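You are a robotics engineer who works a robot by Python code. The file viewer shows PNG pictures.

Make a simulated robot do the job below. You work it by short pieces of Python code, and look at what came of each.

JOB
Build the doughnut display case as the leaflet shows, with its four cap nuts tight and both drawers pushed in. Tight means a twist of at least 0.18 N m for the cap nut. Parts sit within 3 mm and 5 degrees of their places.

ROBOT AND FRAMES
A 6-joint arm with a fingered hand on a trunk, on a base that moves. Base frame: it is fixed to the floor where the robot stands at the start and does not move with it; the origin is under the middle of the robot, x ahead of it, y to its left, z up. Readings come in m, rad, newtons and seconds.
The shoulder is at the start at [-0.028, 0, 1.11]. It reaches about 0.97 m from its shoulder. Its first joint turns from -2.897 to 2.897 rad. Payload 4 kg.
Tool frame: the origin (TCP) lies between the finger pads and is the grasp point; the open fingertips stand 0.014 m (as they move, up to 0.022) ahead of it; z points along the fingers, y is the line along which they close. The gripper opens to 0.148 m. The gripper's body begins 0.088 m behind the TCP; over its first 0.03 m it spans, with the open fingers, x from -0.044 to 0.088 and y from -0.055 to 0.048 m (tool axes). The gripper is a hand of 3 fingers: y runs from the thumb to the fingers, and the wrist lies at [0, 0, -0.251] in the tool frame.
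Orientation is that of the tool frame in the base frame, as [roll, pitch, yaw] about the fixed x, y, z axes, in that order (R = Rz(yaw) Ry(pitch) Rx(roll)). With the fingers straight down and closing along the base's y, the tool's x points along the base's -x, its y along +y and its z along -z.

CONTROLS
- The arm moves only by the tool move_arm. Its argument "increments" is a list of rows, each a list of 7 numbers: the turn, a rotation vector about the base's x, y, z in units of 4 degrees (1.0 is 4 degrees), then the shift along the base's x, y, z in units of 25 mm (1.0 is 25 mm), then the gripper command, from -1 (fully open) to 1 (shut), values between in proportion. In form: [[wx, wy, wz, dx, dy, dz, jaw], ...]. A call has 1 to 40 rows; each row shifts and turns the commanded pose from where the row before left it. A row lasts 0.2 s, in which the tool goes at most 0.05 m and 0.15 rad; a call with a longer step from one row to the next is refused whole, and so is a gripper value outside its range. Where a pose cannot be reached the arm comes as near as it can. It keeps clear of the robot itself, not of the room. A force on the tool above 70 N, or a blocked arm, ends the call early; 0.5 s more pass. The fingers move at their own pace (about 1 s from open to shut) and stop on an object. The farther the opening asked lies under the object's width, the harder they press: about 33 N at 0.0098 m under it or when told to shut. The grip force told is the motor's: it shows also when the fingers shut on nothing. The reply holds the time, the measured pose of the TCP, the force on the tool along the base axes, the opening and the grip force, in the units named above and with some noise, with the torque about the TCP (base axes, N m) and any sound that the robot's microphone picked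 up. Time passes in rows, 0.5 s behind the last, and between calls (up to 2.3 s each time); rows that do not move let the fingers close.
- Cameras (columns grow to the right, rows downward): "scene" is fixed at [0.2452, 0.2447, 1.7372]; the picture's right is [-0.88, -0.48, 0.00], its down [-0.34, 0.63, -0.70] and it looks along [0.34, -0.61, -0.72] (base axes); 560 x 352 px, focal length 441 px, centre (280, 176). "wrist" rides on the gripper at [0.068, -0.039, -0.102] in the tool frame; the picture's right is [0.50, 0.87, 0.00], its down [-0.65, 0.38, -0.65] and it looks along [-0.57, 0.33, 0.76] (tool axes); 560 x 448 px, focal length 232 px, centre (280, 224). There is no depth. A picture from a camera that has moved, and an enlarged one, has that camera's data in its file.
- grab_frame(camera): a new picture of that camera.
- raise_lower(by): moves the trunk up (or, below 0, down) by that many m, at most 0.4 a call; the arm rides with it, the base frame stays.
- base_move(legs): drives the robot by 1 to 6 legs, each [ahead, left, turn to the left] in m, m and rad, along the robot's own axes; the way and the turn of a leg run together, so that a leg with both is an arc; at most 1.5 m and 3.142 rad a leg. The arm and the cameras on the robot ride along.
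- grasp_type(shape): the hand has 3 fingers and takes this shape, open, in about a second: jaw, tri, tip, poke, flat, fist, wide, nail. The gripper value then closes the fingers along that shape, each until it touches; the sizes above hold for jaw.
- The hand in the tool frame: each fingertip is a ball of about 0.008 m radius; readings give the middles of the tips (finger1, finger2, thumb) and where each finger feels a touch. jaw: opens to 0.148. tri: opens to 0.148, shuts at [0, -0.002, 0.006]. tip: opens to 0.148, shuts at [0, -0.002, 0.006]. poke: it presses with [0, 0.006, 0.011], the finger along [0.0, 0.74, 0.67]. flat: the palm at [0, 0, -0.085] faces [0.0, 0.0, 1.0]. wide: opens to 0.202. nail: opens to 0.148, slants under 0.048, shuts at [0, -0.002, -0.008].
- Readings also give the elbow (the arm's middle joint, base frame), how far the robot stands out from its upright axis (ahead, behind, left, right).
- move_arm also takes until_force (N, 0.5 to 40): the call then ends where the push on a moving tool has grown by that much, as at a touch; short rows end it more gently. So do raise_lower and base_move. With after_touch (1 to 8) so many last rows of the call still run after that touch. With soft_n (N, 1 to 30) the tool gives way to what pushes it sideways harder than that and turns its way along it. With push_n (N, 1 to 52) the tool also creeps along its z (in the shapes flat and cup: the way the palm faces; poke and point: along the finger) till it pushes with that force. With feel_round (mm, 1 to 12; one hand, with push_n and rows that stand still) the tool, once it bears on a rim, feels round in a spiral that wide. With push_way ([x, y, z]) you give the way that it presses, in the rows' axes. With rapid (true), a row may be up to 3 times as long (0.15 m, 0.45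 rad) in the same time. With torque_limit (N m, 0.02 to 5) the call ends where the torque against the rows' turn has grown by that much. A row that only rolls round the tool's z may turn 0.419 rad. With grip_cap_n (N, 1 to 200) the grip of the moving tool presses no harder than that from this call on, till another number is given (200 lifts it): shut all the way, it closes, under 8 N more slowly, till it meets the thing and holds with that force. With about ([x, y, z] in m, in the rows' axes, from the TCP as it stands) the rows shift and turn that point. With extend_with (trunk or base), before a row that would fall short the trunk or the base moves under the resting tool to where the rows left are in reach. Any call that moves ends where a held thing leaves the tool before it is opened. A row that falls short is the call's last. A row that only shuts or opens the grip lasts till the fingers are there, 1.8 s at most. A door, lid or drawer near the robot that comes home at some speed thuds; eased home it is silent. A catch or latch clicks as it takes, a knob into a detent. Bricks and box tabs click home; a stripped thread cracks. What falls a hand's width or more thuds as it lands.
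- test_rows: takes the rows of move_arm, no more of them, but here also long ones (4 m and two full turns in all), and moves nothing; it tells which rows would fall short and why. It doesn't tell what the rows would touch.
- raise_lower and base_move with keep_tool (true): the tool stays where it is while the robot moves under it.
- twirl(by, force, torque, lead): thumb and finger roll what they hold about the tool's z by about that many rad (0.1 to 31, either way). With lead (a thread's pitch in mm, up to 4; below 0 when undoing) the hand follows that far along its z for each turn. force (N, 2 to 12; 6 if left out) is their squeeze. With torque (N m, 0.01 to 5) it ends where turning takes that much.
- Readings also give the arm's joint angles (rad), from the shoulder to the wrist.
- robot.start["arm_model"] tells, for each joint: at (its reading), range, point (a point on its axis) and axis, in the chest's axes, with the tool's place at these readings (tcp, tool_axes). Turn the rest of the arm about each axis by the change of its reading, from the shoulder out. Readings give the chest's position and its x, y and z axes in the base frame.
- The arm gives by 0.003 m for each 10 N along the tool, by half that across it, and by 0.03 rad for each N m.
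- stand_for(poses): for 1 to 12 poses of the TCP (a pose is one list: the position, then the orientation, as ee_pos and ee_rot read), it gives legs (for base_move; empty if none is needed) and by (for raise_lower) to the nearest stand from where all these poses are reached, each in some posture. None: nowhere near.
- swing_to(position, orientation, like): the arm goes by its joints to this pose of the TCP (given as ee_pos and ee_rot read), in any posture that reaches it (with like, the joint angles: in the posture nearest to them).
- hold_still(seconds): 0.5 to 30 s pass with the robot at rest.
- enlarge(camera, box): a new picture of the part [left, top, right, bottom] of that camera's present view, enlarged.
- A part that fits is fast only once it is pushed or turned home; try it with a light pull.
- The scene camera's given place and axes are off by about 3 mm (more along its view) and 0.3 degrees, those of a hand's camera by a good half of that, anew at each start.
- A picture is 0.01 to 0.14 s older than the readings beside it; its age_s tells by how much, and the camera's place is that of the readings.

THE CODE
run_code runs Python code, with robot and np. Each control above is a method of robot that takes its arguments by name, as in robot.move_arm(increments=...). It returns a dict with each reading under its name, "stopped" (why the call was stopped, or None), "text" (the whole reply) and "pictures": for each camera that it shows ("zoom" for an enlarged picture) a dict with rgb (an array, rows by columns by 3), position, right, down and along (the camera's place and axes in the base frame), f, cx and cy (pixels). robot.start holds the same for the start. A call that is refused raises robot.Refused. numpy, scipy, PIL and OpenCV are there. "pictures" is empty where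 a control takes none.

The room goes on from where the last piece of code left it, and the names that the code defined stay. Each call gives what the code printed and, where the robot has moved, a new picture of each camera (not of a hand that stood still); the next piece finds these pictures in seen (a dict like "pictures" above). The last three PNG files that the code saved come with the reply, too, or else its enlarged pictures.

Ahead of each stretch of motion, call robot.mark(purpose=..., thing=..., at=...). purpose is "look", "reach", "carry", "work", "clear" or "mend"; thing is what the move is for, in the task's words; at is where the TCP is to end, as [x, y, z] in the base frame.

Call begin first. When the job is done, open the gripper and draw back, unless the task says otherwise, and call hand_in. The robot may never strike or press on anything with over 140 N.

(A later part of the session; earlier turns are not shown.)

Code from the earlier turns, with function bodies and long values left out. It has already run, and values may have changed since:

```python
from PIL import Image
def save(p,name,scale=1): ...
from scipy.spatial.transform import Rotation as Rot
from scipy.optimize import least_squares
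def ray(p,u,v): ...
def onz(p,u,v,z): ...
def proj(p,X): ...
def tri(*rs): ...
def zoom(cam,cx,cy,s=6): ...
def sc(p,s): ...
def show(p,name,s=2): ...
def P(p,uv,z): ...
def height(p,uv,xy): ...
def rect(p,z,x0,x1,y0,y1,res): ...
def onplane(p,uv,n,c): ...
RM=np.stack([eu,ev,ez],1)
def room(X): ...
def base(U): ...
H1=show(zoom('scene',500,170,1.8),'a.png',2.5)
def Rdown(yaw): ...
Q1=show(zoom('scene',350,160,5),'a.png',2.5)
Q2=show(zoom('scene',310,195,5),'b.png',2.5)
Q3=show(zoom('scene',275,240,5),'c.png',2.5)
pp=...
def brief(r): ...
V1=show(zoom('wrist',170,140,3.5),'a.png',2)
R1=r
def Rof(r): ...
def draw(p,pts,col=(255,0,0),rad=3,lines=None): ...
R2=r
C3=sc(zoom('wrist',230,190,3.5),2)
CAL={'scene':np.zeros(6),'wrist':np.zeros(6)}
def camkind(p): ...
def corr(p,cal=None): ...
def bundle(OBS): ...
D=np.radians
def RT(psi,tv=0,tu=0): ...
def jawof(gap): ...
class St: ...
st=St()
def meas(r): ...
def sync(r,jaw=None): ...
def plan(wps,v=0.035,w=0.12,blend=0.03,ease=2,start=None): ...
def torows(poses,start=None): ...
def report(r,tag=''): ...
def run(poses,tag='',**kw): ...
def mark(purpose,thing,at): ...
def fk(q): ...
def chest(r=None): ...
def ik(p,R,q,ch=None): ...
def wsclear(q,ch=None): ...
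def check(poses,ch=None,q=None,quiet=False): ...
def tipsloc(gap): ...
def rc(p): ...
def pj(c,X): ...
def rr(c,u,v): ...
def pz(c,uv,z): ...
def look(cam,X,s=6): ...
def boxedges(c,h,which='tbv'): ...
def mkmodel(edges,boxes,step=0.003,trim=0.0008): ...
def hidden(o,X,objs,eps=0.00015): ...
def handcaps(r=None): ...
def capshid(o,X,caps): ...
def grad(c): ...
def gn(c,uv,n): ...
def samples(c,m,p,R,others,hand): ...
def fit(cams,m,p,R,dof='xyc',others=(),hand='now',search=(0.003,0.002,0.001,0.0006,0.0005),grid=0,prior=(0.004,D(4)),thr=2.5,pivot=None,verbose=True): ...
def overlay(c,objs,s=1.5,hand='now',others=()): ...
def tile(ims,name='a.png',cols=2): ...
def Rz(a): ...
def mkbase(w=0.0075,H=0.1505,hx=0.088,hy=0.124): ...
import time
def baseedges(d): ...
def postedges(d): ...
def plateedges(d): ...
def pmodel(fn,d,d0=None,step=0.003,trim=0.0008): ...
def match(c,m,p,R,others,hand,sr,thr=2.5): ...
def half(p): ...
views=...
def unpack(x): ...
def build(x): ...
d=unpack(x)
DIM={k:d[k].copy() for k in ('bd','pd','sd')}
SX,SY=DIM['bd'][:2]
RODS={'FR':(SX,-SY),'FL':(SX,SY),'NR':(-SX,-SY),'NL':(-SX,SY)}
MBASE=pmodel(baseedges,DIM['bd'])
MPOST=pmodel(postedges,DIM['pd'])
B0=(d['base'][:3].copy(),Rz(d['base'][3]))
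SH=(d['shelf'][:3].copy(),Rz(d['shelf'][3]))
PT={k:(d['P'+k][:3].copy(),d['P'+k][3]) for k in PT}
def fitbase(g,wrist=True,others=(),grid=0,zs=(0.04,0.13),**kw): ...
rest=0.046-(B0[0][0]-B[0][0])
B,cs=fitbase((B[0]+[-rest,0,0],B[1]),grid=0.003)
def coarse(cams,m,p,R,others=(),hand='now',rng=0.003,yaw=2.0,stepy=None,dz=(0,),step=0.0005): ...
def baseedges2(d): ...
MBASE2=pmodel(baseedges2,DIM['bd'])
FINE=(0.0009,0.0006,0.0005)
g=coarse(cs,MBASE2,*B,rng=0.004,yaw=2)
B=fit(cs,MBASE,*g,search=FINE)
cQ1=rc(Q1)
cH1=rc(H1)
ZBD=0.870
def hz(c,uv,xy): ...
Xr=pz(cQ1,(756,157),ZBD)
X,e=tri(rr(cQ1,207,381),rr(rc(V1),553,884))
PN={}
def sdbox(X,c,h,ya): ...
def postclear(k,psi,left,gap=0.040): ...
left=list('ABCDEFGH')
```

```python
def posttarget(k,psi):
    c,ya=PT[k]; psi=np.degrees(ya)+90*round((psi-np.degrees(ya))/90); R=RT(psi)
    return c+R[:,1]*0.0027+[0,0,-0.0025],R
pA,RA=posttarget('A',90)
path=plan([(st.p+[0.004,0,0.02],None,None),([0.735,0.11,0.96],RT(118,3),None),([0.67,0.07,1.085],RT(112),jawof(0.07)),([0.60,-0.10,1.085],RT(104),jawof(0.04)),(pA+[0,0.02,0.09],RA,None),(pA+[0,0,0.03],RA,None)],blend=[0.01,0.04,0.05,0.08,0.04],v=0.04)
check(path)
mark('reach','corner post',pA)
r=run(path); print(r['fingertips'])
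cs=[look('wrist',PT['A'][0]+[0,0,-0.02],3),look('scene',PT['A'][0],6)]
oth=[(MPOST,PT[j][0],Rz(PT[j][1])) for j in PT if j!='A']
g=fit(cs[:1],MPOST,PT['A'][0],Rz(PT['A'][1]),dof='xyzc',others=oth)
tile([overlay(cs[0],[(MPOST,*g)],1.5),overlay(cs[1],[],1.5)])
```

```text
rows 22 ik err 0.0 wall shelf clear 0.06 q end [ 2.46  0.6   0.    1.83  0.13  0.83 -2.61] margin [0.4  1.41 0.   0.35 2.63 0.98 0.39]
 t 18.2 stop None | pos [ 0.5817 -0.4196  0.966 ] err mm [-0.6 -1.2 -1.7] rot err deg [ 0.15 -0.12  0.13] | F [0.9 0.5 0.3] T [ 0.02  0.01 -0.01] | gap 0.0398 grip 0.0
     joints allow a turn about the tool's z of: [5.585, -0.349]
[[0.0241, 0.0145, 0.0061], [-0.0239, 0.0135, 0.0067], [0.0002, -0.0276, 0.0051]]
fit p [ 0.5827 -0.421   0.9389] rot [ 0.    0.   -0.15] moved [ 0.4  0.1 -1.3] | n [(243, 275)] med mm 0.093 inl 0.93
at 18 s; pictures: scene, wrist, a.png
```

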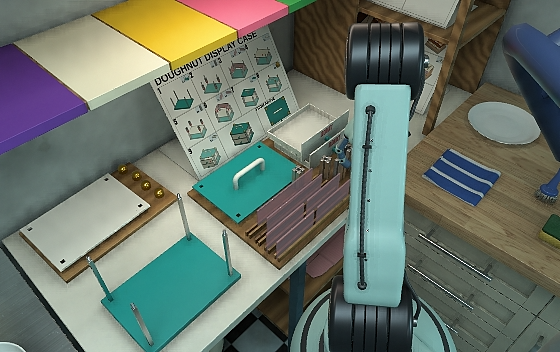

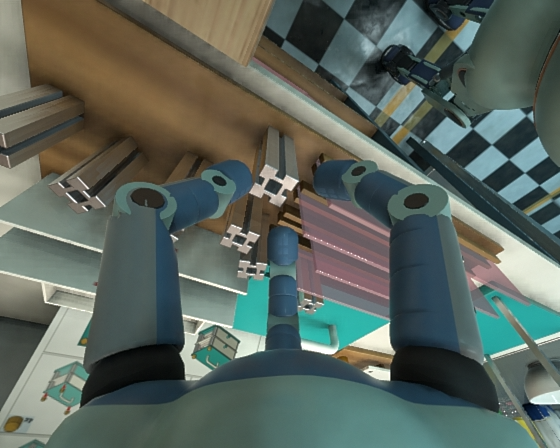

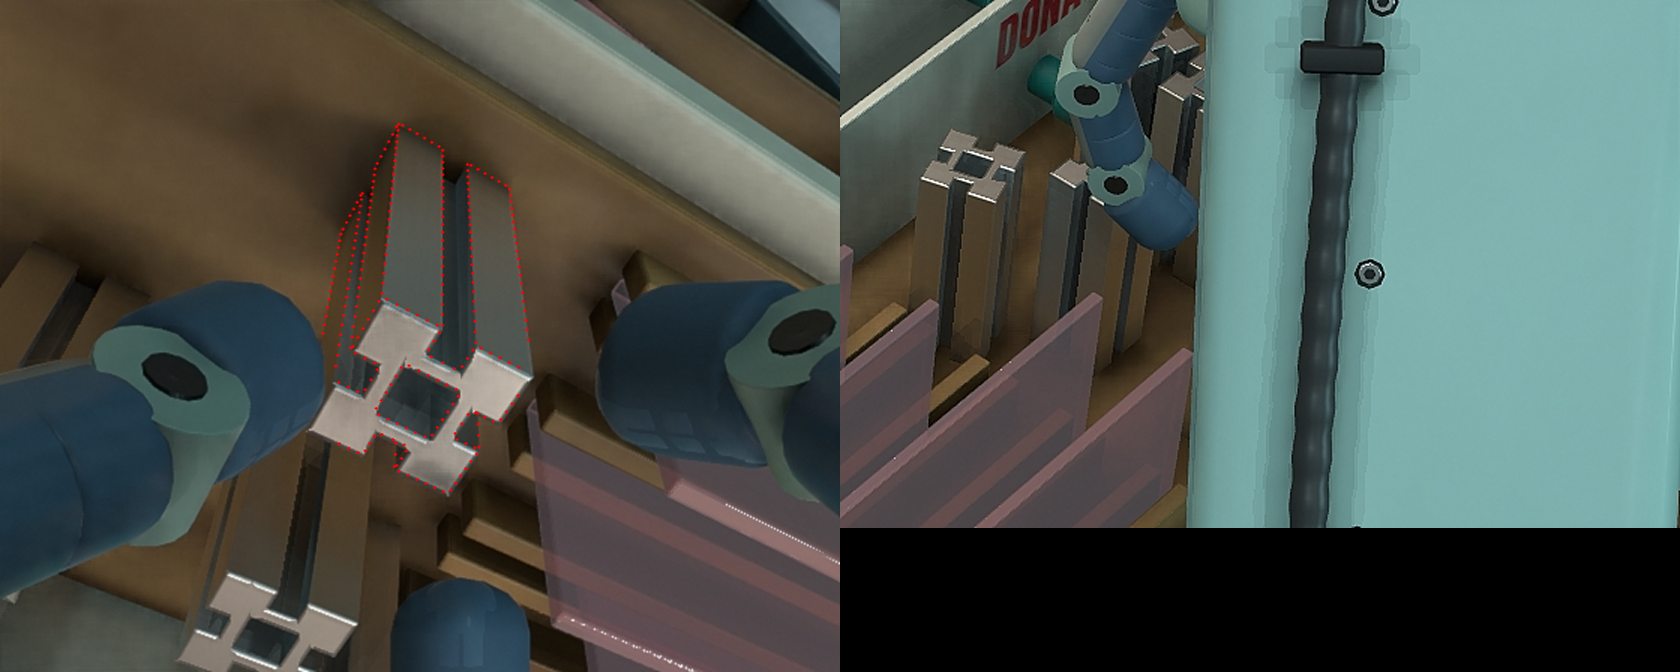

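```python
sync(r); PT['A']=(g[0],Rot.from_matrix(g[1]).as_rotvec()[2])
pA,RA=posttarget('A',90)
r=run(plan([(pA,RA,None)],v=0.012,ease=1),until_force=5)
if not r['stopped']:
    r=run([(st.p,st.R,1.0)],grip_cap_n=20); print(r['fingertips'])
    cs=[look('wrist',PT['A'][0]+[0,0,-0.02],3)]
    g2=fit(cs,MPOST,*g,dof='xyzabc',others=oth)
    tile([overlay(cs[0],[(MPOST,*g2)],1.5)])
```

```text
t 19.8 stop None | pos [ 0.583  -0.4185  0.9378] err mm [ 0.2 -0.2  1.4] rot err deg [ 0.15 -0.12 -0.12] | F [ 0.5  0.4 -1.5] T [-0.   -0.03 -0.03] | gap 0.0398 grip 0.0
     joints allow a turn about the tool's z of: [5.585, -0.349]
 t 20.9 stop None | pos [ 0.5829 -0.4186  0.9378] err mm [ 0.2 -0.3  1.4] rot err deg [-0.26  0.4  -0.12] | F [-0.6 -1.1 -0.5] T [-0.   -0.02  0.  ] | gap 0.0236 grip 14.2
     mean force: [-0.05, 0.12, 0.19] / touch: [[0.0101, 0.0075, 0.0057], [-0.0135, 0.0104, 0.0046], [0.0004, -0.0097, 0.0053]] / joints allow a turn about the tool's z of: [5.585, -0.349]
[[0.0149, 0.0071, 0.0048], [-0.0194, 0.0105, 0.0057], [0.0004, -0.0149, 0.0042]]
fit p [ 0.5827 -0.4182  0.9416] rot [-1.04  1.65 -0.42] moved [-0.   2.8  2.7] | n [(191, 211)] med mm 0.103 inl 0.9
at 21 s; pictures: scene, wrist, a.png
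```

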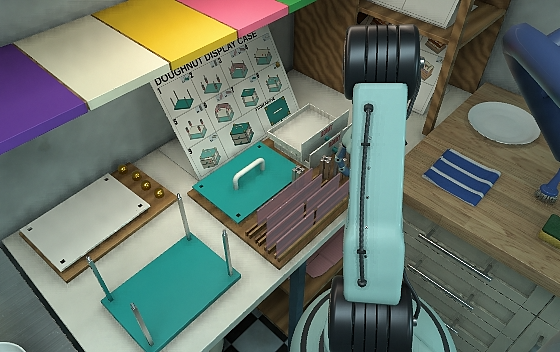

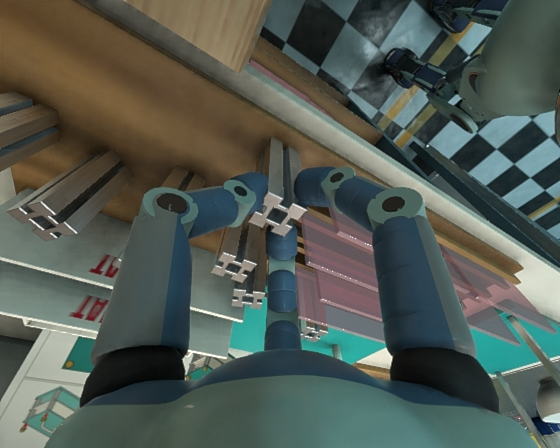

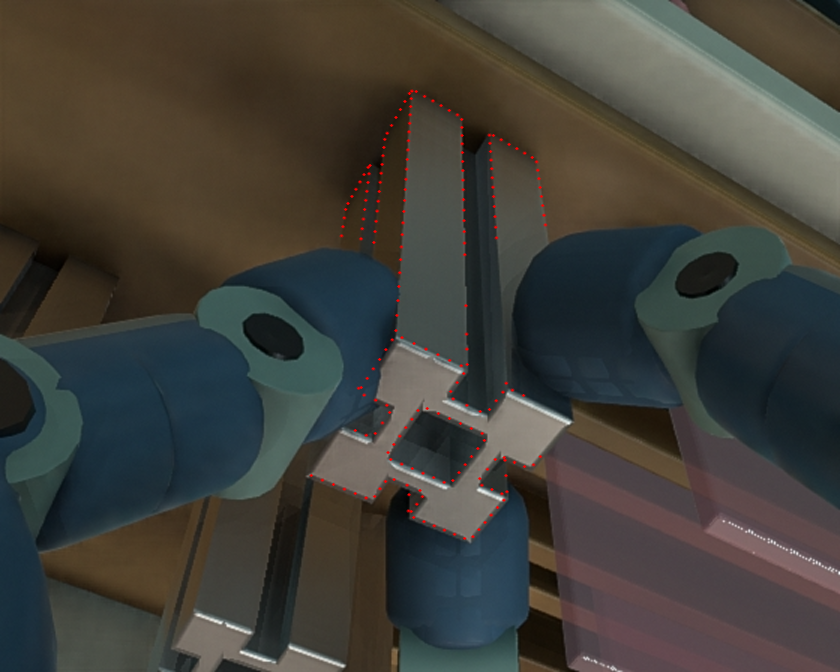

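```python
def rodtop(k): return B[0]+B[1]@[*RODS[k],DIM['bd'][3]+0.012]
def inhand(g,r=None):
    p,R=meas(r or st.r); return R.T@(g[0]-p),R.T@g[1]
def held(h,r=None):
    p,R=meas(r or st.r); return p+R@h[0],R@h[1]
def toolfor(h,p,R):
    Rt=R@h[1].T; return p-Rt@h[0],Rt
g3=fit(cs,MPOST,g[0]+[0.0015,0.004,0.0005],g2[1],dof='xyabc',others=oth)
hnd=inhand(g3); print(hnd[0])
PH=DIM['pd'][4]
tp,tR=toolfor(hnd,rodtop('NR')+[0,0,PH+0.018],B[1])
path=plan([(st.p+[0,0,0.10],None,None),(tp+[-0.005,-0.07,0.005],tR,None),(tp,tR,None)],blend=[0.03,0.05],v=0.04)
check(path); mark('carry','corner post',tp)
r=run(path); print(r['fingertips'])
def postviews(X):
    return [look('wrist',X+[0,0,-0.035],3),look('wrist',X+[0,0,-0.14],4),look('scene',X+[0,0,-0.06],6),look('scene',X+[0,0,-0.15],6)]
g=held(hnd); cs=postviews(g[0])
g=fit(cs,MPOST,*g,dof='xyzabc',search=(0.002,0.001,0.0006,0.0005))
B1=fit(cs,MBASE,*B,dof='xy',others=[(MPOST,*g)],search=FINE)
print('bottom - rod',(g[0]+g[1]@[0,0,-PH]-(B1[0]+B1[1]@[*RODS['NR'],0.1625]))*1000, 'in hand',inhand(g)[0])
tile([overlay(c,[(MPOST,*g),(MBASE,*B1)],1.2) for c in cs])
```

```text
fit p [ 0.5845 -0.4172  0.9394] rot [-1.44  2.6   0.01] moved [ 0.3 -0.2  0. ] | n [(183, 198)] med mm 0.156 inl 0.8
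[-0.0016  0.0014 -0.0016]
rows 15 ik err 0.0 wall shelf clear 0.157 q end [ 1.61 -0.13  0.    2.14  0.19  1.11 -1.78] margin [0.4  1.34 0.   0.43 2.67 0.89 0.38]
 t 24.6 stop None | pos [ 0.6217 -0.0127  1.1246] err mm [-1.5  1.7  1.7] rot err deg [-0.35  0.01 -0.35] | F [-0.1  0.3 -0.9] T [0.   0.03 0.01] | gap 0.0234 grip 20.4
     touch: [[0.0095, 0.0091, 0.0052], [-0.0145, 0.0128, 0.0047], [-0.0004, -0.0125, 0.0039]] / joints allow a turn about the tool's z of: [4.712, -1.222]
[[0.0153, 0.0093, 0.0052], [-0.0192, 0.0125, 0.0043], [0.0002, -0.0134, 0.0038]]
fit p [ 0.6217 -0.0108  1.129 ] rot [-0.99 -0.25  2.47] moved [-1.5  0.5  2.7] | n [(204, 221), (90, 104), (119, 128), (74, 74)] med mm 0.12 inl 0.82
fit p [0.6932 0.0962 0.8748] rot [0.   0.   1.16] moved [-1.1  0.2  0. ] | n [(151, 184), (132, 170), (227, 243), (258, 261)] med mm 0.112 inl 0.84
bottom - rod [-1.5901  0.8981 22.3234] in hand [-0.0002  0.002  -0.0043]
at 25 s; pictures: scene, wrist, a.png
```

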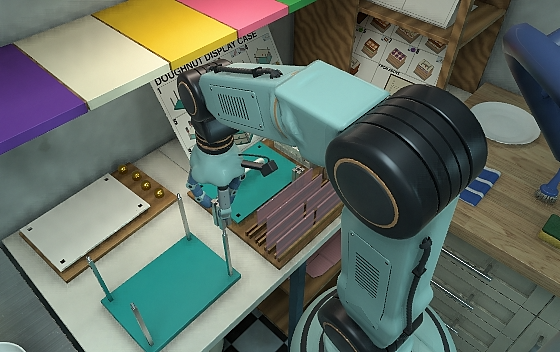

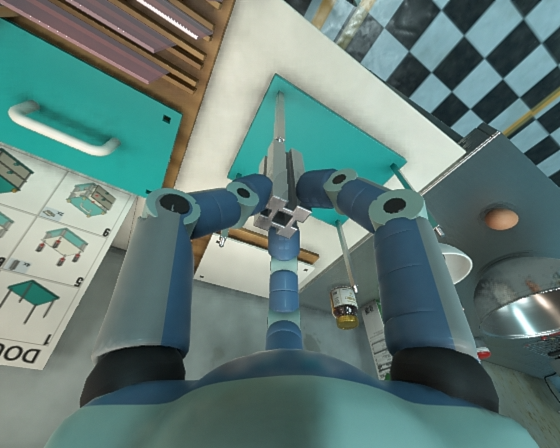

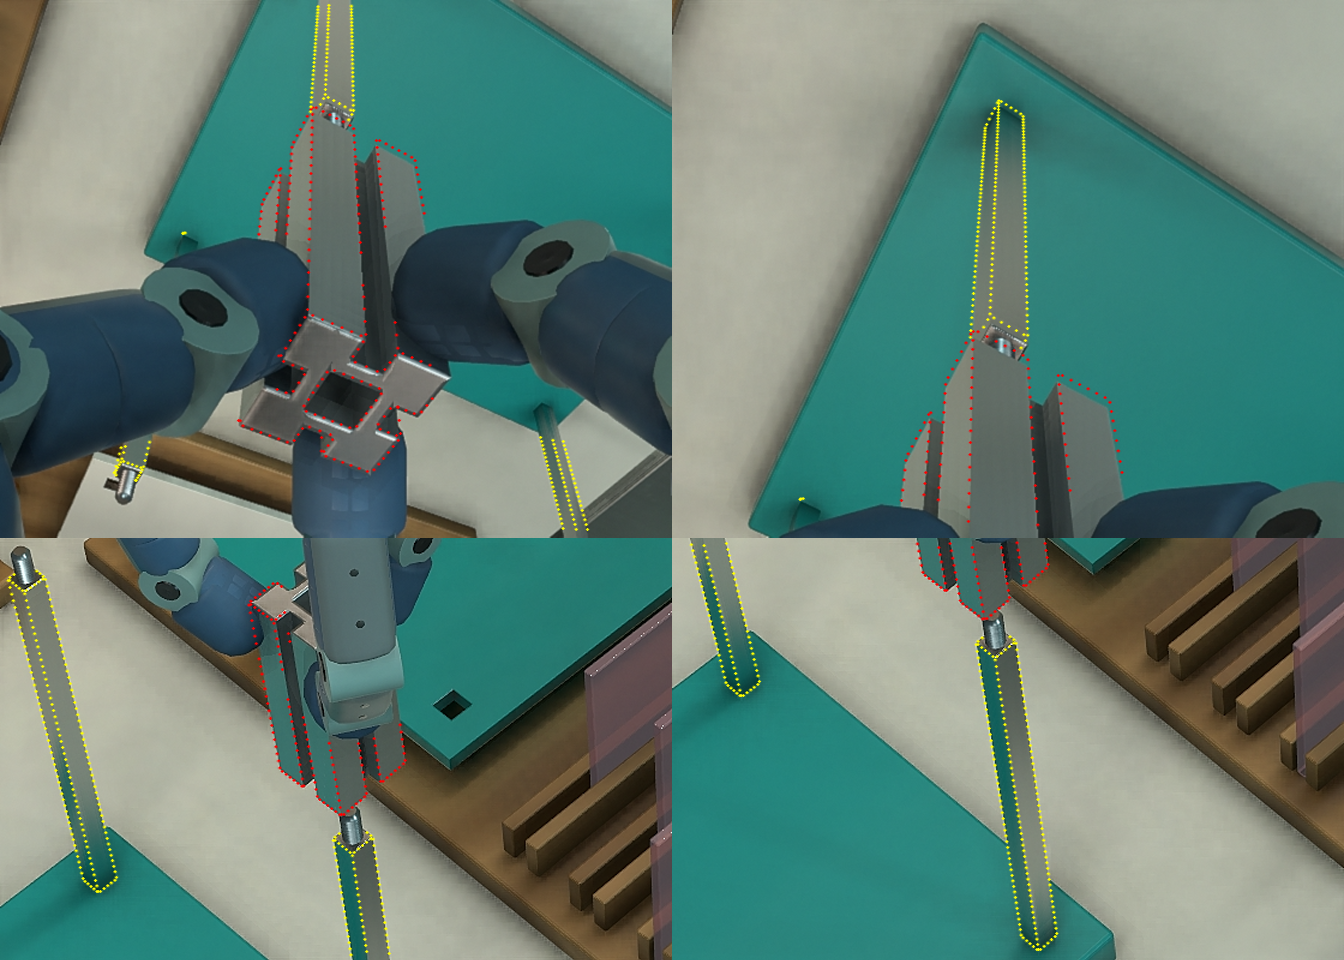

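```python
def rc(p,cal=None):
    if p.get('corr'): p={**p,**p['nom'],'corr':False}
    q=corr(p,cal); return dict(rgb=q['rgb'],o=room(q['position']),R=RM.T@np.stack([q['right'],q['down'],q['along']],1),f=q['f'],cx=q['cx'],cy=q['cy'],kind=camkind(p),raw=p)
SHOTS=[dict(p=p,hand=h,g=g_,objs=['B0','SH']+['P'+k for k in PT]) for p,h,g_ in views]
INST={'B0':['base',B0[0].copy(),B0[1].copy(),'xyzc'],'SH':['shelf',SH[0].copy(),SH[1].copy(),'xyzc']}
for k in PT: INST['P'+k]=['post',d['P'+k][:3].copy(),Rz(d['P'+k][3]),'xyzc']
MODS={'base':(baseedges,'bd'),'shelf':(plateedges,'sd'),'post':(postedges,'pd')}
DIM0={k:v.copy() for k,v in DIM.items()}
GN=[4]
def addshots(cs,objs):
    GN[0]+=1; h=handcaps()
    for c in cs: SHOTS.append(dict(p=c['raw'],hand=h,g=GN[0] if c['kind']=='wrist' else 0,objs=objs))
def joint(srs=(0.0015,0.0009,0.0006),nf=5):
    from scipy.sparse import lil_matrix
    for sr in srs:
        x0=dict(cs=CAL['scene'].copy(),cw=CAL['wrist'].copy(),**{k:v.copy() for k,v in DIM.items()})
        for g_ in range(1,GN[0]+1): x0['n%d'%g_]=np.zeros(6)
        for k,v in INST.items(): x0[k]=np.zeros(len(v[3]))
        keys=list(x0); sz=np.cumsum([0]+[len(x0[k]) for k in keys]); X0=np.concatenate([x0[k] for k in keys])
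        un=lambda x:{k:x[sz[i]:sz[i+1]] for i,k in enumerate(keys)}
        def build(x):
            d=un(x); ms={n:pmodel(fn,d[k],DIM0[k],0.004) for n,(fn,k) in MODS.items()}; ob={}
            for k,(mn,p,R,dof) in INST.items():
                f=np.zeros(6); f[['xyzabc'.index(a) for a in dof]]=d[k]; ob[k]=(ms[mn],p+f[:3],Rot.from_rotvec(f[3:]).as_matrix()@R)
            return d,ob,[rc(s['p'],{'scene':d['cs'],'wrist':d['cw']+(d['n%d'%s['g']] if s['g'] else 0)}) for s in SHOTS]
        d,ob,cams=build(X0); M=[]
        for ci,(c,s) in enumerate(zip(cams,SHOTS)):
            for k in s['objs']:
                mm=match(c,*ob[k],[ob[j] for j in s['objs'] if j!=k],s['hand'],sr,4)
                if mm is not None and len(mm[0])>5: M.append((ci,k,*mm))
        def f(x):
            d,ob,cams=build(x)
            r_=np.concatenate([((pj(cams[ci],ob[k][0]['pts'][i]@ob[k][2].T+ob[k][1])-t)*n).sum(1)/np.maximum(0.5,0.00012/s_) for ci,k,i,t,n,s_ in M])
            r_=np.sign(r_)*np.sqrt(2*np.log1p(r_**2/2))*0.4
            pr=[d['cs'][:3]/0.003,d['cs'][3:]/0.005,d['cw'][:3]/0.0016,d['cw'][3:]/0.003]+[d['n%d'%g_]/[.0003,.0003,.0003,.0008,.0008,.0008] for g_ in range(1,GN[0]+1)]+[(x-X0)[12:]/0.02]
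            return np.concatenate([r_]+pr)
        s=least_squares(f,X0,x_scale=0.001,max_nfev=nf); d,ob,cams=build(s.x)
        CAL['scene'],CAL['wrist']=d['cs'].copy(),d['cw'].copy()
        for k in DIM: DIM[k]=d[k].copy()
        for k in INST: INST[k][1],INST[k][2]=ob[k][1],ob[k][2]
        print(sr,len(s.fun),round(float(np.sqrt(np.mean(s.fun**2))),3))
    for k in keys:
        if k not in INST: print(k,np.round(d[k]*1000,2))
    for k,v in INST.items(): print(k,v[1],np.round(np.degrees(Rot.from_matrix(v[2]).as_rotvec()),2))
    return ob,cams
cs=postviews(g[0])+[look('wrist',B[0]+B[1]@[*RODS[k],z],3.5) for k,z in (('FR',0.15),('FL',0.08),('NL',0.03))]+[look('scene',B[0]+B[1]@[*RODS[k],0.1],5) for k in ('FL','NL')]+[look('wrist',SH[0]+[-0.07,-0.1,0],4),look('wrist',SH[0]+[0,0.1,0],4)]
INST['B1']=['base',B[0].copy(),B[1].copy(),'xyzc']; INST['hA']=['post',g[0].copy(),g[1].copy(),'xyzabc']
addshots(cs,['B1','hA','SH'])
t0=time.time(); ob,cams=joint(); print(time.time()-t0)
tile([overlay(c,[ob['hA'],ob['B1'],ob['SH']],1.0) for c in [cams[-11],cams[-10],cams[-7],cams[-9],cams[-8],cams[-3]]],cols=3)
```

```text
0.0015 7625 0.348
0.0009 7491 0.317
0.0006 7410 0.303
cs [-1.71  0.27 -0.12  5.03  4.47  4.39]
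cw [-1.11 -0.81 -1.06 -0.82  1.07  1.08]
bd [ 71.85 107.82   7.78 150.97]
pd [11.94  2.67  7.34  4.59 69.45]
sd [ 89.12 124.94   5.55  71.81 107.86   4.78]
n1 [ 0.05  0.07  0.04 -0.18  0.15 -0.41]
n2 [-0.04  0.13  0.03 -0.29 -0.87  0.07]
n3 [-0.02 -0.03 -0.14  0.18 -0.04 -0.07]
n4 [ 0.05 -0.08  0.29  0.38  0.12  0.01]
n5 [-0.07 -0.12 -0.25 -0.14  0.71  0.47]
B0 [0.7413 0.096  0.8747] [ 0.    0.   -0.22]
SH [0.994  0.1274 0.8923] [0.   0.   3.62]
PA [ 0.5828 -0.4222  0.9403] [ 0.    0.   -0.51]
PB [ 0.6376 -0.422   0.9405] [ 0.    0.   -0.02]
PC [ 0.6681 -0.3974  0.9403] [ 0.    0.   17.73]
PD [ 0.6376 -0.4739  0.9404] [ 0.    0.   -0.19]
PE [ 0.6665 -0.4776  0.9415] [  0.     0.   -19.96]
PF [ 0.6528 -0.5307  0.941 ] [ 0.    0.   45.11]
PG [ 0.6373 -0.5772  0.9411] [ 0.    0.   -0.19]
PH [ 0.6947 -0.3187  0.9402] [0.   0.   3.99]
B1 [0.6942 0.096  0.8748] [0.   0.   1.13]
hA [ 0.6225 -0.0116  1.1284] [-0.82 -0.72  1.92]
49.95172643661499
at 25 s; pictures: a.png
```

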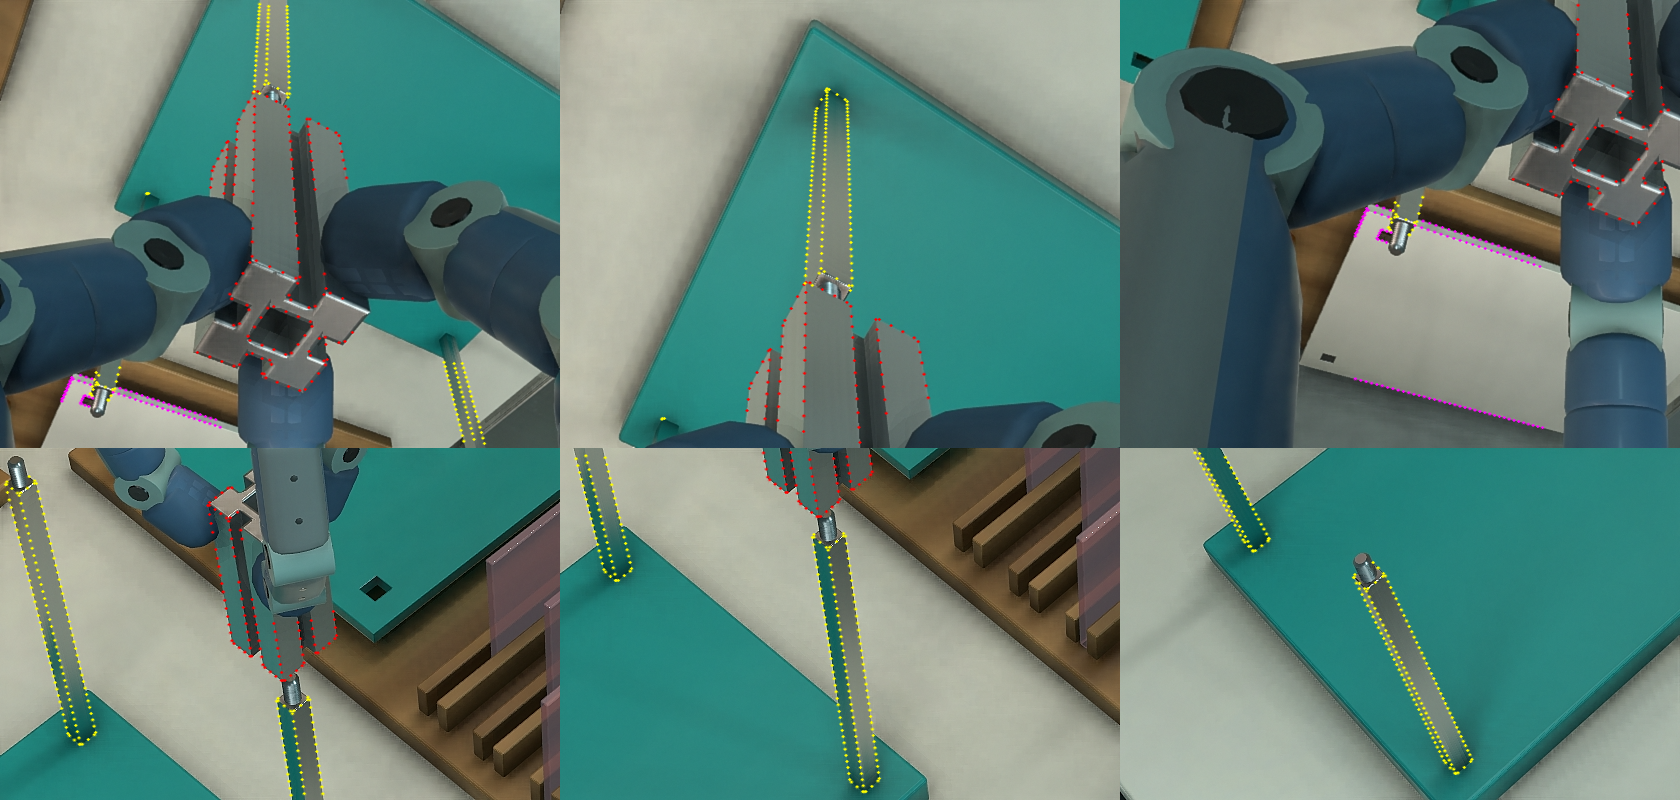

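```python
MBASE=pmodel(baseedges,DIM['bd']); MBASE2=pmodel(baseedges2,DIM['bd']); MPOST=pmodel(postedges,DIM['pd']); MSHELF=pmodel(plateedges,DIM['sd'])
SX,SY=DIM['bd'][:2]; RODS={'FR':(SX,-SY),'FL':(SX,SY),'NR':(-SX,-SY),'NL':(-SX,SY)}; PH=DIM['pd'][4]
B=(INST['B1'][1].copy(),INST['B1'][2].copy()); SH=(INST['SH'][1].copy(),INST['SH'][2].copy())
for k in 'BCDEFGH': PT[k]=(INST['P'+k][1].copy(),Rot.from_matrix(INST['P'+k][2]).as_rotvec()[2])
g=(INST['hA'][1],INST['hA'][2]); hnd=inhand(g); print(hnd[0]); sync(r)
def posterr(k,h):
    g=held(h); bot=g[0]+g[1]@[0,0,-PH]; e=bot-rodtop(k)
    print('   post bottom - stud tip mm',np.round(e*1000,2),'tilt',np.round(np.degrees(Rot.from_matrix(g[1]@B[1].T).as_rotvec()),2)); return e
posterr('NR',hnd)
tp,tR=toolfor(hnd,rodtop('NR')+[0,0,PH+0.002],B[1])
mark('carry','corner post',tp+[0,0,-0.15])
r=run(plan([(tp+[0,0,0.008],tR,None),(tp,tR,None)],v=0.008,ease=1,blend=0.003),until_force=4)
posterr('NR',hnd); print(r['joint angles'])
```

```text
[-0.001   0.0012 -0.0038]
   post bottom - stud tip mm [-1.1   0.63 21.25] tilt [-0.82 -0.73  0.78]
 t 26.0 stop None | pos [ 0.6249 -0.0153  1.1057] err mm [ 1.2 -1.   0.3] rot err deg [-0.02  0.19  0.35] | F [ 1.3 -0.1 -0.5] T [-0.01 -0.    0.02] | gap 0.0222 grip 20.3
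     touch: [[0.0098, 0.0087, 0.0049], [-0.0144, 0.0116, 0.0051], [0.0004, -0.008, 0.0038]] / joints allow a turn about the tool's z of: [4.712, -1.222]
   post bottom - stud tip mm [ 1.02 -1.03  2.34] tilt [-0.02  0.19  0.35]
[1.609, -0.098, 0.0, 2.159, 0.201, 1.073, -1.773]
at 26 s; pictures: scene, wrist
```

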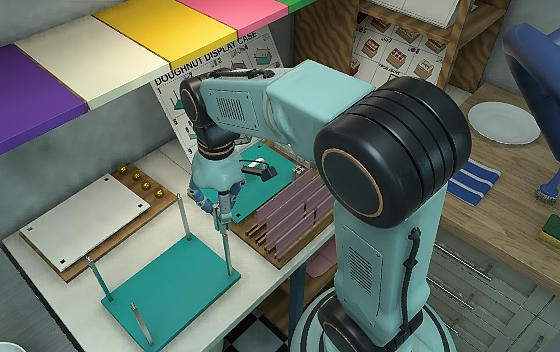

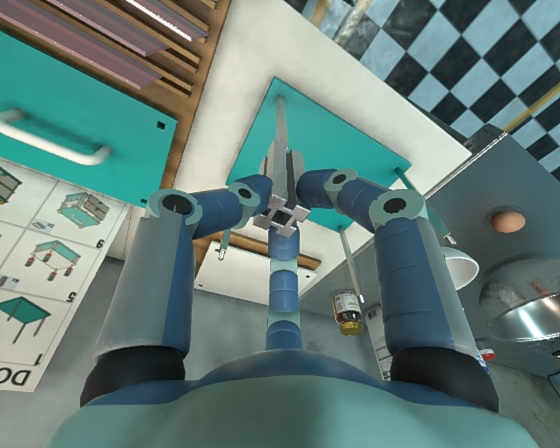

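```python
def mountof(r):
    p=r['pictures']['wrist']; Rt=Rof(r); Rc=np.stack([p['right'],p['down'],p['along']],1)
    return Rt.T@(p['position']-np.array(r['ee_pos'])),Rot.from_matrix(Rt.T@Rc)
MS=[mountof(x) for x in (robot.start,R1,R2,r)]
for m in MS: print(m[0],m[1].as_rotvec())
MP=np.mean([m[0] for m in MS],0); MR=Rot.concatenate([m[1] for m in MS]).mean().as_matrix()
def toolfrom(p):
    Rc=Rot.from_matrix(np.stack([p['right'],p['down'],p['along']],1)).as_matrix(); Rt=Rc@MR.T
    return room(p['position']-Rt@MP),RM.T@Rt
def now():
    return toolfrom(robot.grab_frame(camera='wrist')['pictures']['wrist'])
print('hover: reading',meas(st.r)[0],' picture then',toolfrom(SHOTS[-11]['p'])[0])
for i in range(3):
    p,R=now(); print(p,(p-st.p)*1000,np.degrees(Rot.from_matrix(R@st.R.T).as_rotvec()))
def inhand(g,t=None):
    p,R=t or now(); return R.T@(g[0]-p),R.T@g[1]
def held(h,t=None):
    p,R=t or now(); return p+R@h[0],R@h[1]
hnd=inhand((INST['hA'][1],INST['hA'][2]),toolfrom(SHOTS[-11]['p'])); print(hnd[0]); posterr('NR',hnd)
g=held(hnd); cs=postviews(g[0])
g=fit(cs,MPOST,*g,dof='xyzabc',search=FINE)
B1=fit(cs,MBASE,*B,dof='xy',others=[(MPOST,*g)],search=FINE)
hnd=inhand(g); print(hnd[0]); posterr('NR',hnd)
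tile([overlay(c,[(MPOST,*g),(MBASE,*B1)],1.0) for c in cs[1:3]])
```

```text
Traceback (most recent call last):
  File "code39", line 4, in <module>
    MS=[mountof(x) for x in (robot.start,R1,R2,r)]
        ~~~~~~~^^^
  File "code39", line 2, in mountof
    p=r['pictures']['wrist']; Rt=Rof(r); Rc=np.stack([p['right'],p['down'],p['along']],1)
      ~~~~~~~~~~~~~^^^^^^^^^
KeyError: 'wrist'
at 26 s; pictures: none, as the robot has not moved
```

```python
print(r['pictures'].keys())
def mountof(r,p=None):
    p=p or r['pictures']['wrist']; Rt=Rof(r); Rc=np.stack([p['right'],p['down'],p['along']],1)
    return Rt.T@(p['position']-np.array(r['ee_pos'])),Rot.from_matrix(Rt.T@Rc)
MS=[mountof(robot.start)]+([mountof(r)] if 'wrist' in r['pictures'] else [])
for m in MS+[mountof(R1,V1),mountof(R2,C3),mountof(r,seen['wrist'])]: print(m[0],m[1].as_rotvec())
print(robot.start['pictures']['wrist'].keys(), seen['wrist'].keys())
q=robot.grab_frame(camera='wrist'); print(q.keys())
q=robot.enlarge(camera='wrist',box=[0,0,100,100]); print(q.keys())
import os; print(sorted(os.listdir('.'))[-12:])
Image.new('RGB',(8,8)).save('a.png')
```

```text
dict_keys([])
[ 0.0676 -0.0378 -0.1022] [-0.6461 -0.3712  1.0004]
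[ 0.0681 -0.0384 -0.1021] [-0.6464 -0.3717  0.9996]
[ 0.0662 -0.0372 -0.1014] [-0.6454 -0.3728  1.0003]
[ 0.0674 -0.0386 -0.101 ] [-0.6443 -0.3742  1.0006]
dict_keys(['position', 'right', 'down', 'along', 'f', 'cx', 'cy', 'age_s', 'rgb']) dict_keys(['position', 'right', 'down', 'along', 'f', 'cx', 'cy', 'age_s', 'rgb'])
dict_keys(['stopped', 'text', 'taken', 'pictures'])
dict_keys(['stopped', 'text', '4.48 times; it has an f, cx and cy of its own', 'pictures'])
['.link', '.mark', '.new', '.shown', 'a.png', 'b.png', 'c.png', 'now.json', 'pics', 'printed.txt']
at 26 s; pictures: a.png
```

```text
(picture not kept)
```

```python
MP=np.array([0.0675,-0.039,-0.102]); MR=Rot.from_rotvec([-0.6459,-0.3729,1.0003]).as_matrix(); print(MR.T)
def toolfrom(p):
    Rc=Rot.from_matrix(np.stack([p['right'],p['down'],p['along']],1)).as_matrix(); Rt=Rc@MR.T
    return room(p['position']-Rt@MP),RM.T@Rt
def now():
    return toolfrom(robot.grab_frame(camera='wrist')['pictures']['wrist'])
print('seen',toolfrom(seen['wrist'])[0],'reading',meas(r)[0],' hover picture',toolfrom(SHOTS[-11]['p'])[0])
p,R=now(); print(p,(p-st.p)*1000,np.degrees(Rot.from_matrix(R@st.R.T).as_rotvec()))
def inhand(g,t=None):
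    p,R=t or now(); return R.T@(g[0]-p),R.T@g[1]
def held(h,t=None):
    p,R=t or now(); return p+R@h[0],R@h[1]
hnd=inhand((INST['hA'][1],INST['hA'][2]),toolfrom(SHOTS[-11]['p'])); print(hnd[0]); posterr('NR',hnd)
g=held(hnd); cs=postviews(g[0])
g=fit(cs,MPOST,*g,dof='xyzabc',search=FINE)
B1=fit(cs,MBASE,*B,dof='xy',others=[(MPOST,*g)],search=FINE)
hnd=inhand(g); print(hnd[0]); posterr('NR',hnd)
tile([overlay(c,[(MPOST,*g),(MBASE,*B1)],1.0) for c in cs[1:3]])
```

```text
[[ 0.5004  0.8658  0.0001]
 [-0.6546  0.3784 -0.6544]
 [-0.5667  0.3273  0.7561]]
seen [ 0.625  -0.0151  1.1046] reading [ 0.6249 -0.0153  1.1057]  hover picture [ 0.6213 -0.0126  1.1242]
[ 0.625  -0.0151  1.1046] [ 1.4188 -0.7804 -0.76  ] [-0.1164  0.1849  0.3026]
[-0.0014  0.001  -0.0042]
   post bottom - stud tip mm [ 1.8  -0.88  1.62] tilt [0.05 0.03 0.3 ]
fit p [ 0.6261 -0.0147  1.1091] rot [ 0.84 -0.23  1.41] moved [-0.2 -0.6  0.2] | n [(205, 217), (102, 106), (127, 129), (80, 80)] med mm 0.077 inl 0.95
fit p [0.6944 0.096  0.8748] rot [0.   0.   1.13] moved [ 0.1 -0.   0. ] | n [(182, 203), (129, 155), (225, 245), (238, 242)] med mm 0.086 inl 0.91
[-0.0012  0.0004 -0.0044]
   post bottom - stud tip mm [ 1.86 -0.53  1.87] tilt [ 0.85 -0.22  0.28]
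at 26 s; pictures: a.png
```

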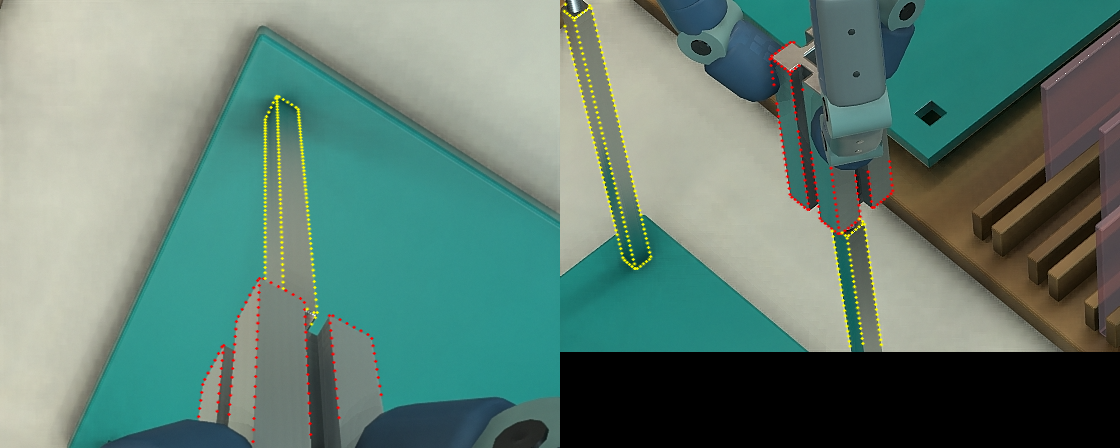

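```python
def resync(): st.p,st.R=now()
def settle(tag=''):
    p,R=now(); print('   settled err mm',np.round((p-st.p)*1000,2),np.round(np.degrees(Rot.from_matrix(R@st.R.T).as_rotvec()),2))
resync()
tp,tR=toolfor(hnd,rodtop('NR')+[0,0,PH],B[1])
r=run(plan([(tp+[0,0,0.0005],tR,None),(tp+[0,0,-0.022],tR,None)],v=0.004,ease=1,blend=0.001),until_force=3)
settle(); posterr('NR',hnd)
g=held(hnd); cs=postviews(g[0])
g=fit(cs,MPOST,*g,dof='xyzabc',search=FINE,others=[(MBASE,*B)])
B1=fit(cs,MBASE,*B,dof='xy',others=[(MPOST,*g)],search=FINE)
hnd=inhand(g); print(hnd[0]); posterr('NR',hnd)
tile([overlay(c,[(MPOST,*g),(MBASE,*B1)],1.0) for c in cs[1:3]])
```

```text
t 28.1 stop None | pos [ 0.6241 -0.0141  1.083 ] err mm [ 0.7 -0.6  2.3] rot err deg [ 0.49  0.07 -0.2 ] | F [ 0.1 -0.1 -0.7] T [-0.01 -0.01  0.01] | gap 0.0223 grip 20.2
     touch: [[0.0091, 0.0089, 0.0051], [-0.0139, 0.012, 0.0051], [0.0003, -0.0083, 0.0045]] / joints allow a turn about the tool's z of: [4.712, -1.222]
   settled err mm [0.46 0.14 2.5 ] [ 0.39  0.04 -0.15]
   post bottom - stud tip mm [  0.41   0.58 -19.49] tilt [ 0.39  0.04 -0.15]
fit p [ 0.6253 -0.0126  1.0871] rot [-0.47 -0.24  1.01] moved [ 0.3  0.5 -0.6] | n [(206, 218), (97, 105), (104, 124), (68, 81)] med mm 0.078 inl 0.92
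fit p [0.695  0.0956 0.8748] rot [0.   0.   1.13] moved [ 0.8 -0.5  0. ] | n [(189, 195), (106, 128), (195, 215), (186, 189)] med mm 0.102 inl 0.9
[-0.0015  0.0009 -0.0038]
   post bottom - stud tip mm [  1.1    0.   -20.12] tilt [-0.47 -0.25 -0.12]
at 28 s; pictures: scene, wrist, a.png
```

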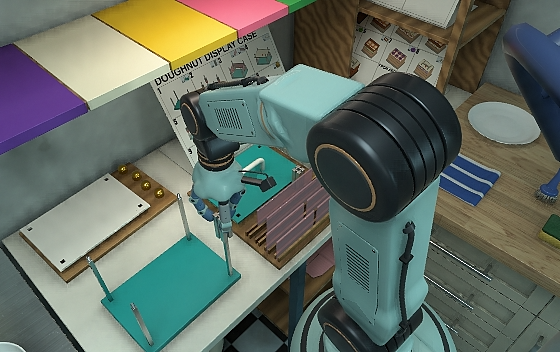

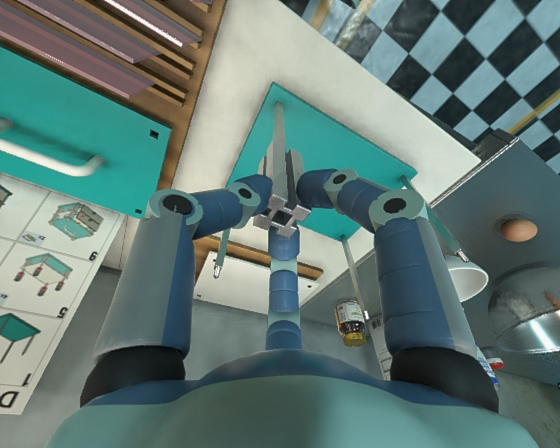

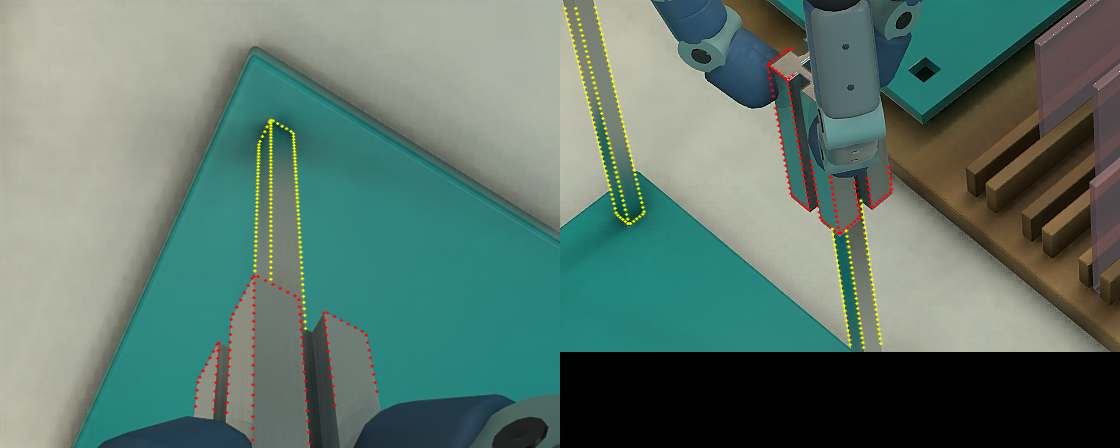

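```python
tp=st.p.copy(); tp[2]=0.955
r=run(plan([(tp,None,None)],v=0.015,ease=1),until_force=6); settle()
if not r['stopped']:
    mark('clear','corner post',st.p)
    r=run([(st.p,st.R,jawof(0.045))])
def seat(k,lvl=0): return B[0]+B[1]@[*RODS[k],PH+lvl*(PH+0.006)]
cs=[look('wrist',seat('NR')+[0,0,-0.02],3),look('scene',seat('NR')+[0,0,-0.03],6)]
g=fit(cs,MPOST,seat('NR'),B[1],dof='xyzc',search=(0.002,0.001,0.0006),others=[(MBASE,*B)])
tile([overlay(c,[(MPOST,*g),(MBASE,*B)],1.0) for c in cs])
```

```text
t 33.6 stop None | pos [ 0.6241 -0.0144  0.9555] err mm [ 0.7 -0.8  0.5] rot err deg [ 0.49  0.07 -0.2 ] | F [ 0.5  2.6 -1. ] T [ 0.02 -0.    0.01] | gap 0.0215 grip 20.1
     touch: [[0.0098, 0.0087, 0.0048], [-0.0129, 0.0115, 0.0048], [0.0004, -0.007, 0.0038]] / joints allow a turn about the tool's z of: [4.887, -1.047]
   settled err mm [-0.33 -2.02  1.34] [ 0.6   0.17 -0.14]
 t 34.6 stop None | pos [ 0.624  -0.0158  0.9577] err mm [ 0.6 -2.3  2.7] rot err deg [ 0.49  0.07 -0.2 ] | F [-0.1 -0.1 -0.7] T [-0.01  0.02  0.  ] | gap 0.0477 grip 0.0
     mean force: [0.48, 0.67, -0.15] / joints allow a turn about the tool's z of: [4.887, -1.047]
fit p [ 0.6236 -0.0124  0.9435] rot [ 0.    0.   -2.89] moved [-0.9  0.8 -0.8] | n [(222, 234), (88, 112)] med mm 0.099 inl 0.9
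at 35 s; pictures: scene, wrist, a.png
```

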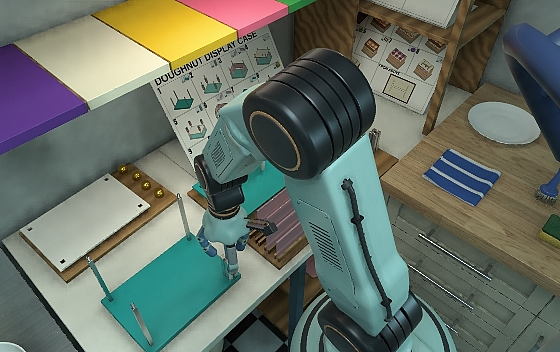

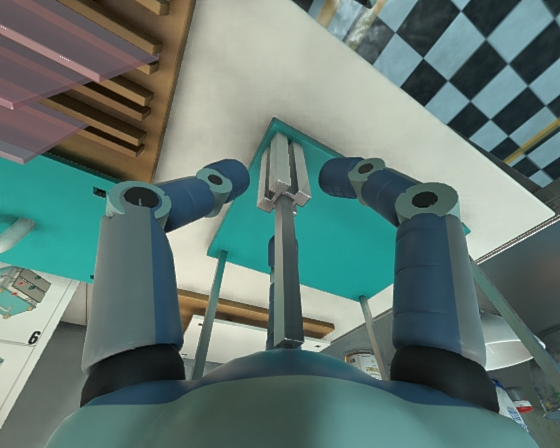

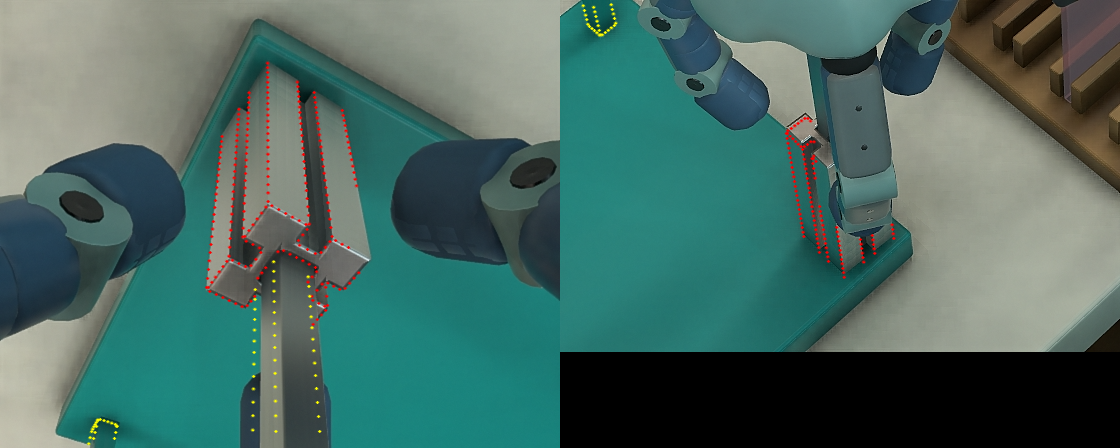

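```python
cs2=cs+[look('wrist',rodtop('NR')+[0,0,-0.05],3),look('wrist',seat('NR'),6)]+[look('scene',B[0]+B[1]@[*RODS[k],0.09],5) for k in ('FL','NL','FR')]+[look('wrist',B[0]+B[1]@[*RODS[k],0.03],4) for k in ('FL','FR')]
gb=coarse(cs2,MBASE2,*B,others=[(MPOST,*g)],rng=0.002,yaw=0.8)
Bn=fit(cs2,MBASE,*gb,others=[(MPOST,*g)],search=FINE)
g=fit(cs2[:2]+cs2[3:4],MPOST,*g,dof='xyzc',search=FINE,others=[(MBASE,*Bn)])
print('post rel. rod',(Bn[1].T@(g[0]-Bn[0])-[*RODS['NR'],PH])*1000,np.degrees(Rot.from_matrix(g[1]@Bn[1].T).as_rotvec()))
tile([overlay(cs2[3],[(MPOST,*g),(MBASE,*Bn)],2.0)])
```

```text
fit p [0.6926 0.0964 0.8748] rot [0.   0.   1.13] moved [-0.2 -0.2  0. ] | n [(66, 68), (18, 29), (204, 209), (31, 33), (187, 206), (243, 263), (150, 175), (36, 39), (141, 141)] med mm 0.115 inl 0.79
fit p [ 0.6236 -0.0124  0.9435] rot [ 0.    0.   -2.92] moved [-0.  -0.   0.1] | n [(224, 231), (85, 112), (134, 141)] med mm 0.082 inl 0.95
post rel. rod [ 0.7546  0.424  -0.6814] [ 0.      0.     -4.0568]
at 35 s; pictures: a.png
```

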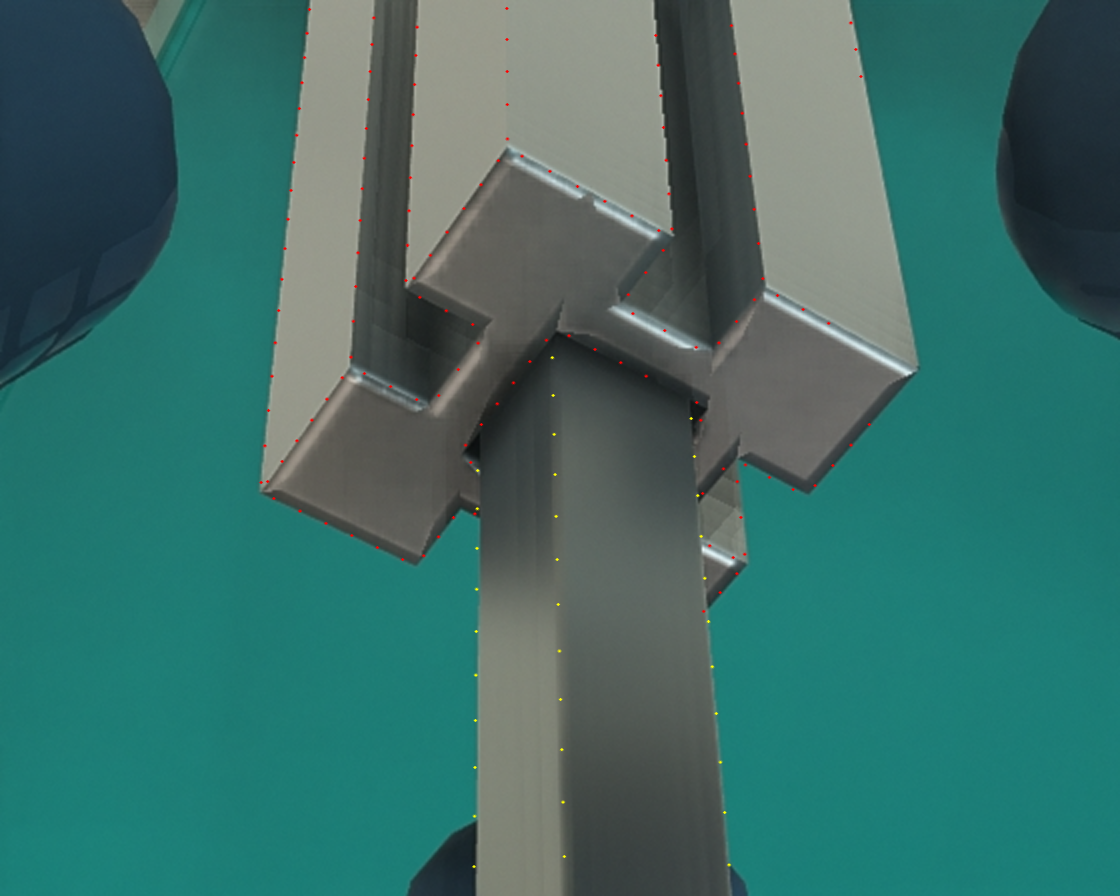

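```python
B=Bn; resync()
ya=np.degrees(Rot.from_matrix(g[1]).as_rotvec()[2]); Rg=RT(90+ya)
tp=g[0]+Rg[:,1]*0.0005; tp[2]=0.952
mark('mend','corner post',tp)
r=run(plan([(tp,Rg,jawof(0.036))],v=0.003,ease=1),until_force=2); settle()
print(rodtop('NR'))
r=run([(st.p,st.R,1.0)],grip_cap_n=5); settle(); print(r['fingertips'])
c=look('wrist',seat('NR')+[0,0,-0.015],3.5)
g=fit([c],MPOST,*g,dof='xyc',search=FINE,others=[(MBASE,*B)])
tile([overlay(c,[(MPOST,*g),(MBASE,*B)],1.2)])
```

```text
t 36.1 stop stopped in row 3: the force on the tool changed by as much as was asked; the commanded pose now lies on the row's line, as far along as the tool got | pos [ 0.6262 -0.0115  0.9522] err mm [2.6 0.4 0.2] rot err deg [-0.16 -0.16  0.24] | F [ 0.8  0.3 -0.1] T [ 0.02  0.05 -0.02] | gap 0.0366 grip 0.1
     joints allow a turn about the tool's z of: [4.712, -1.222] / stopped in row 3: the force on the tool changed by as much as was asked; the commanded pose now lies on the row's line, as far along as the tool got
   settled err mm [-0.5   0.65 -0.67] [-0.04  0.04 -0.01]
[ 0.6229 -0.0128  1.0377]
 t 37.4 stop None | pos [ 0.626  -0.0114  0.9521] err mm [-0.2  0.1 -0.1] rot err deg [0. 0. 0.] | F [ 0.3 -0.2 -0.1] T [0.02 0.01 0.01] | gap 0.0257 grip 5.4
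     mean force: [-0.21, -0.22, 0.23] / touch: [[0.0111, 0.0103, 0.0059], [-0.0127, 0.01, 0.0063], [-0.0005, -0.0138, 0.0067]] / joints allow a turn about the tool's z of: [4.712, -1.222]
   settled err mm [-0.7   0.76 -0.75] [-0.04  0.02 -0.02]
[[0.0173, 0.0091, 0.0062], [-0.0192, 0.0097, 0.0052], [-0.0001, -0.0186, 0.0048]]
fit p [ 0.6248 -0.0124  0.9435] rot [ 0.    0.   -3.77] moved [1.2 0.  0. ] | n [(132, 137)] med mm 0.072 inl 0.95
at 37 s; pictures: scene, wrist, a.png
```

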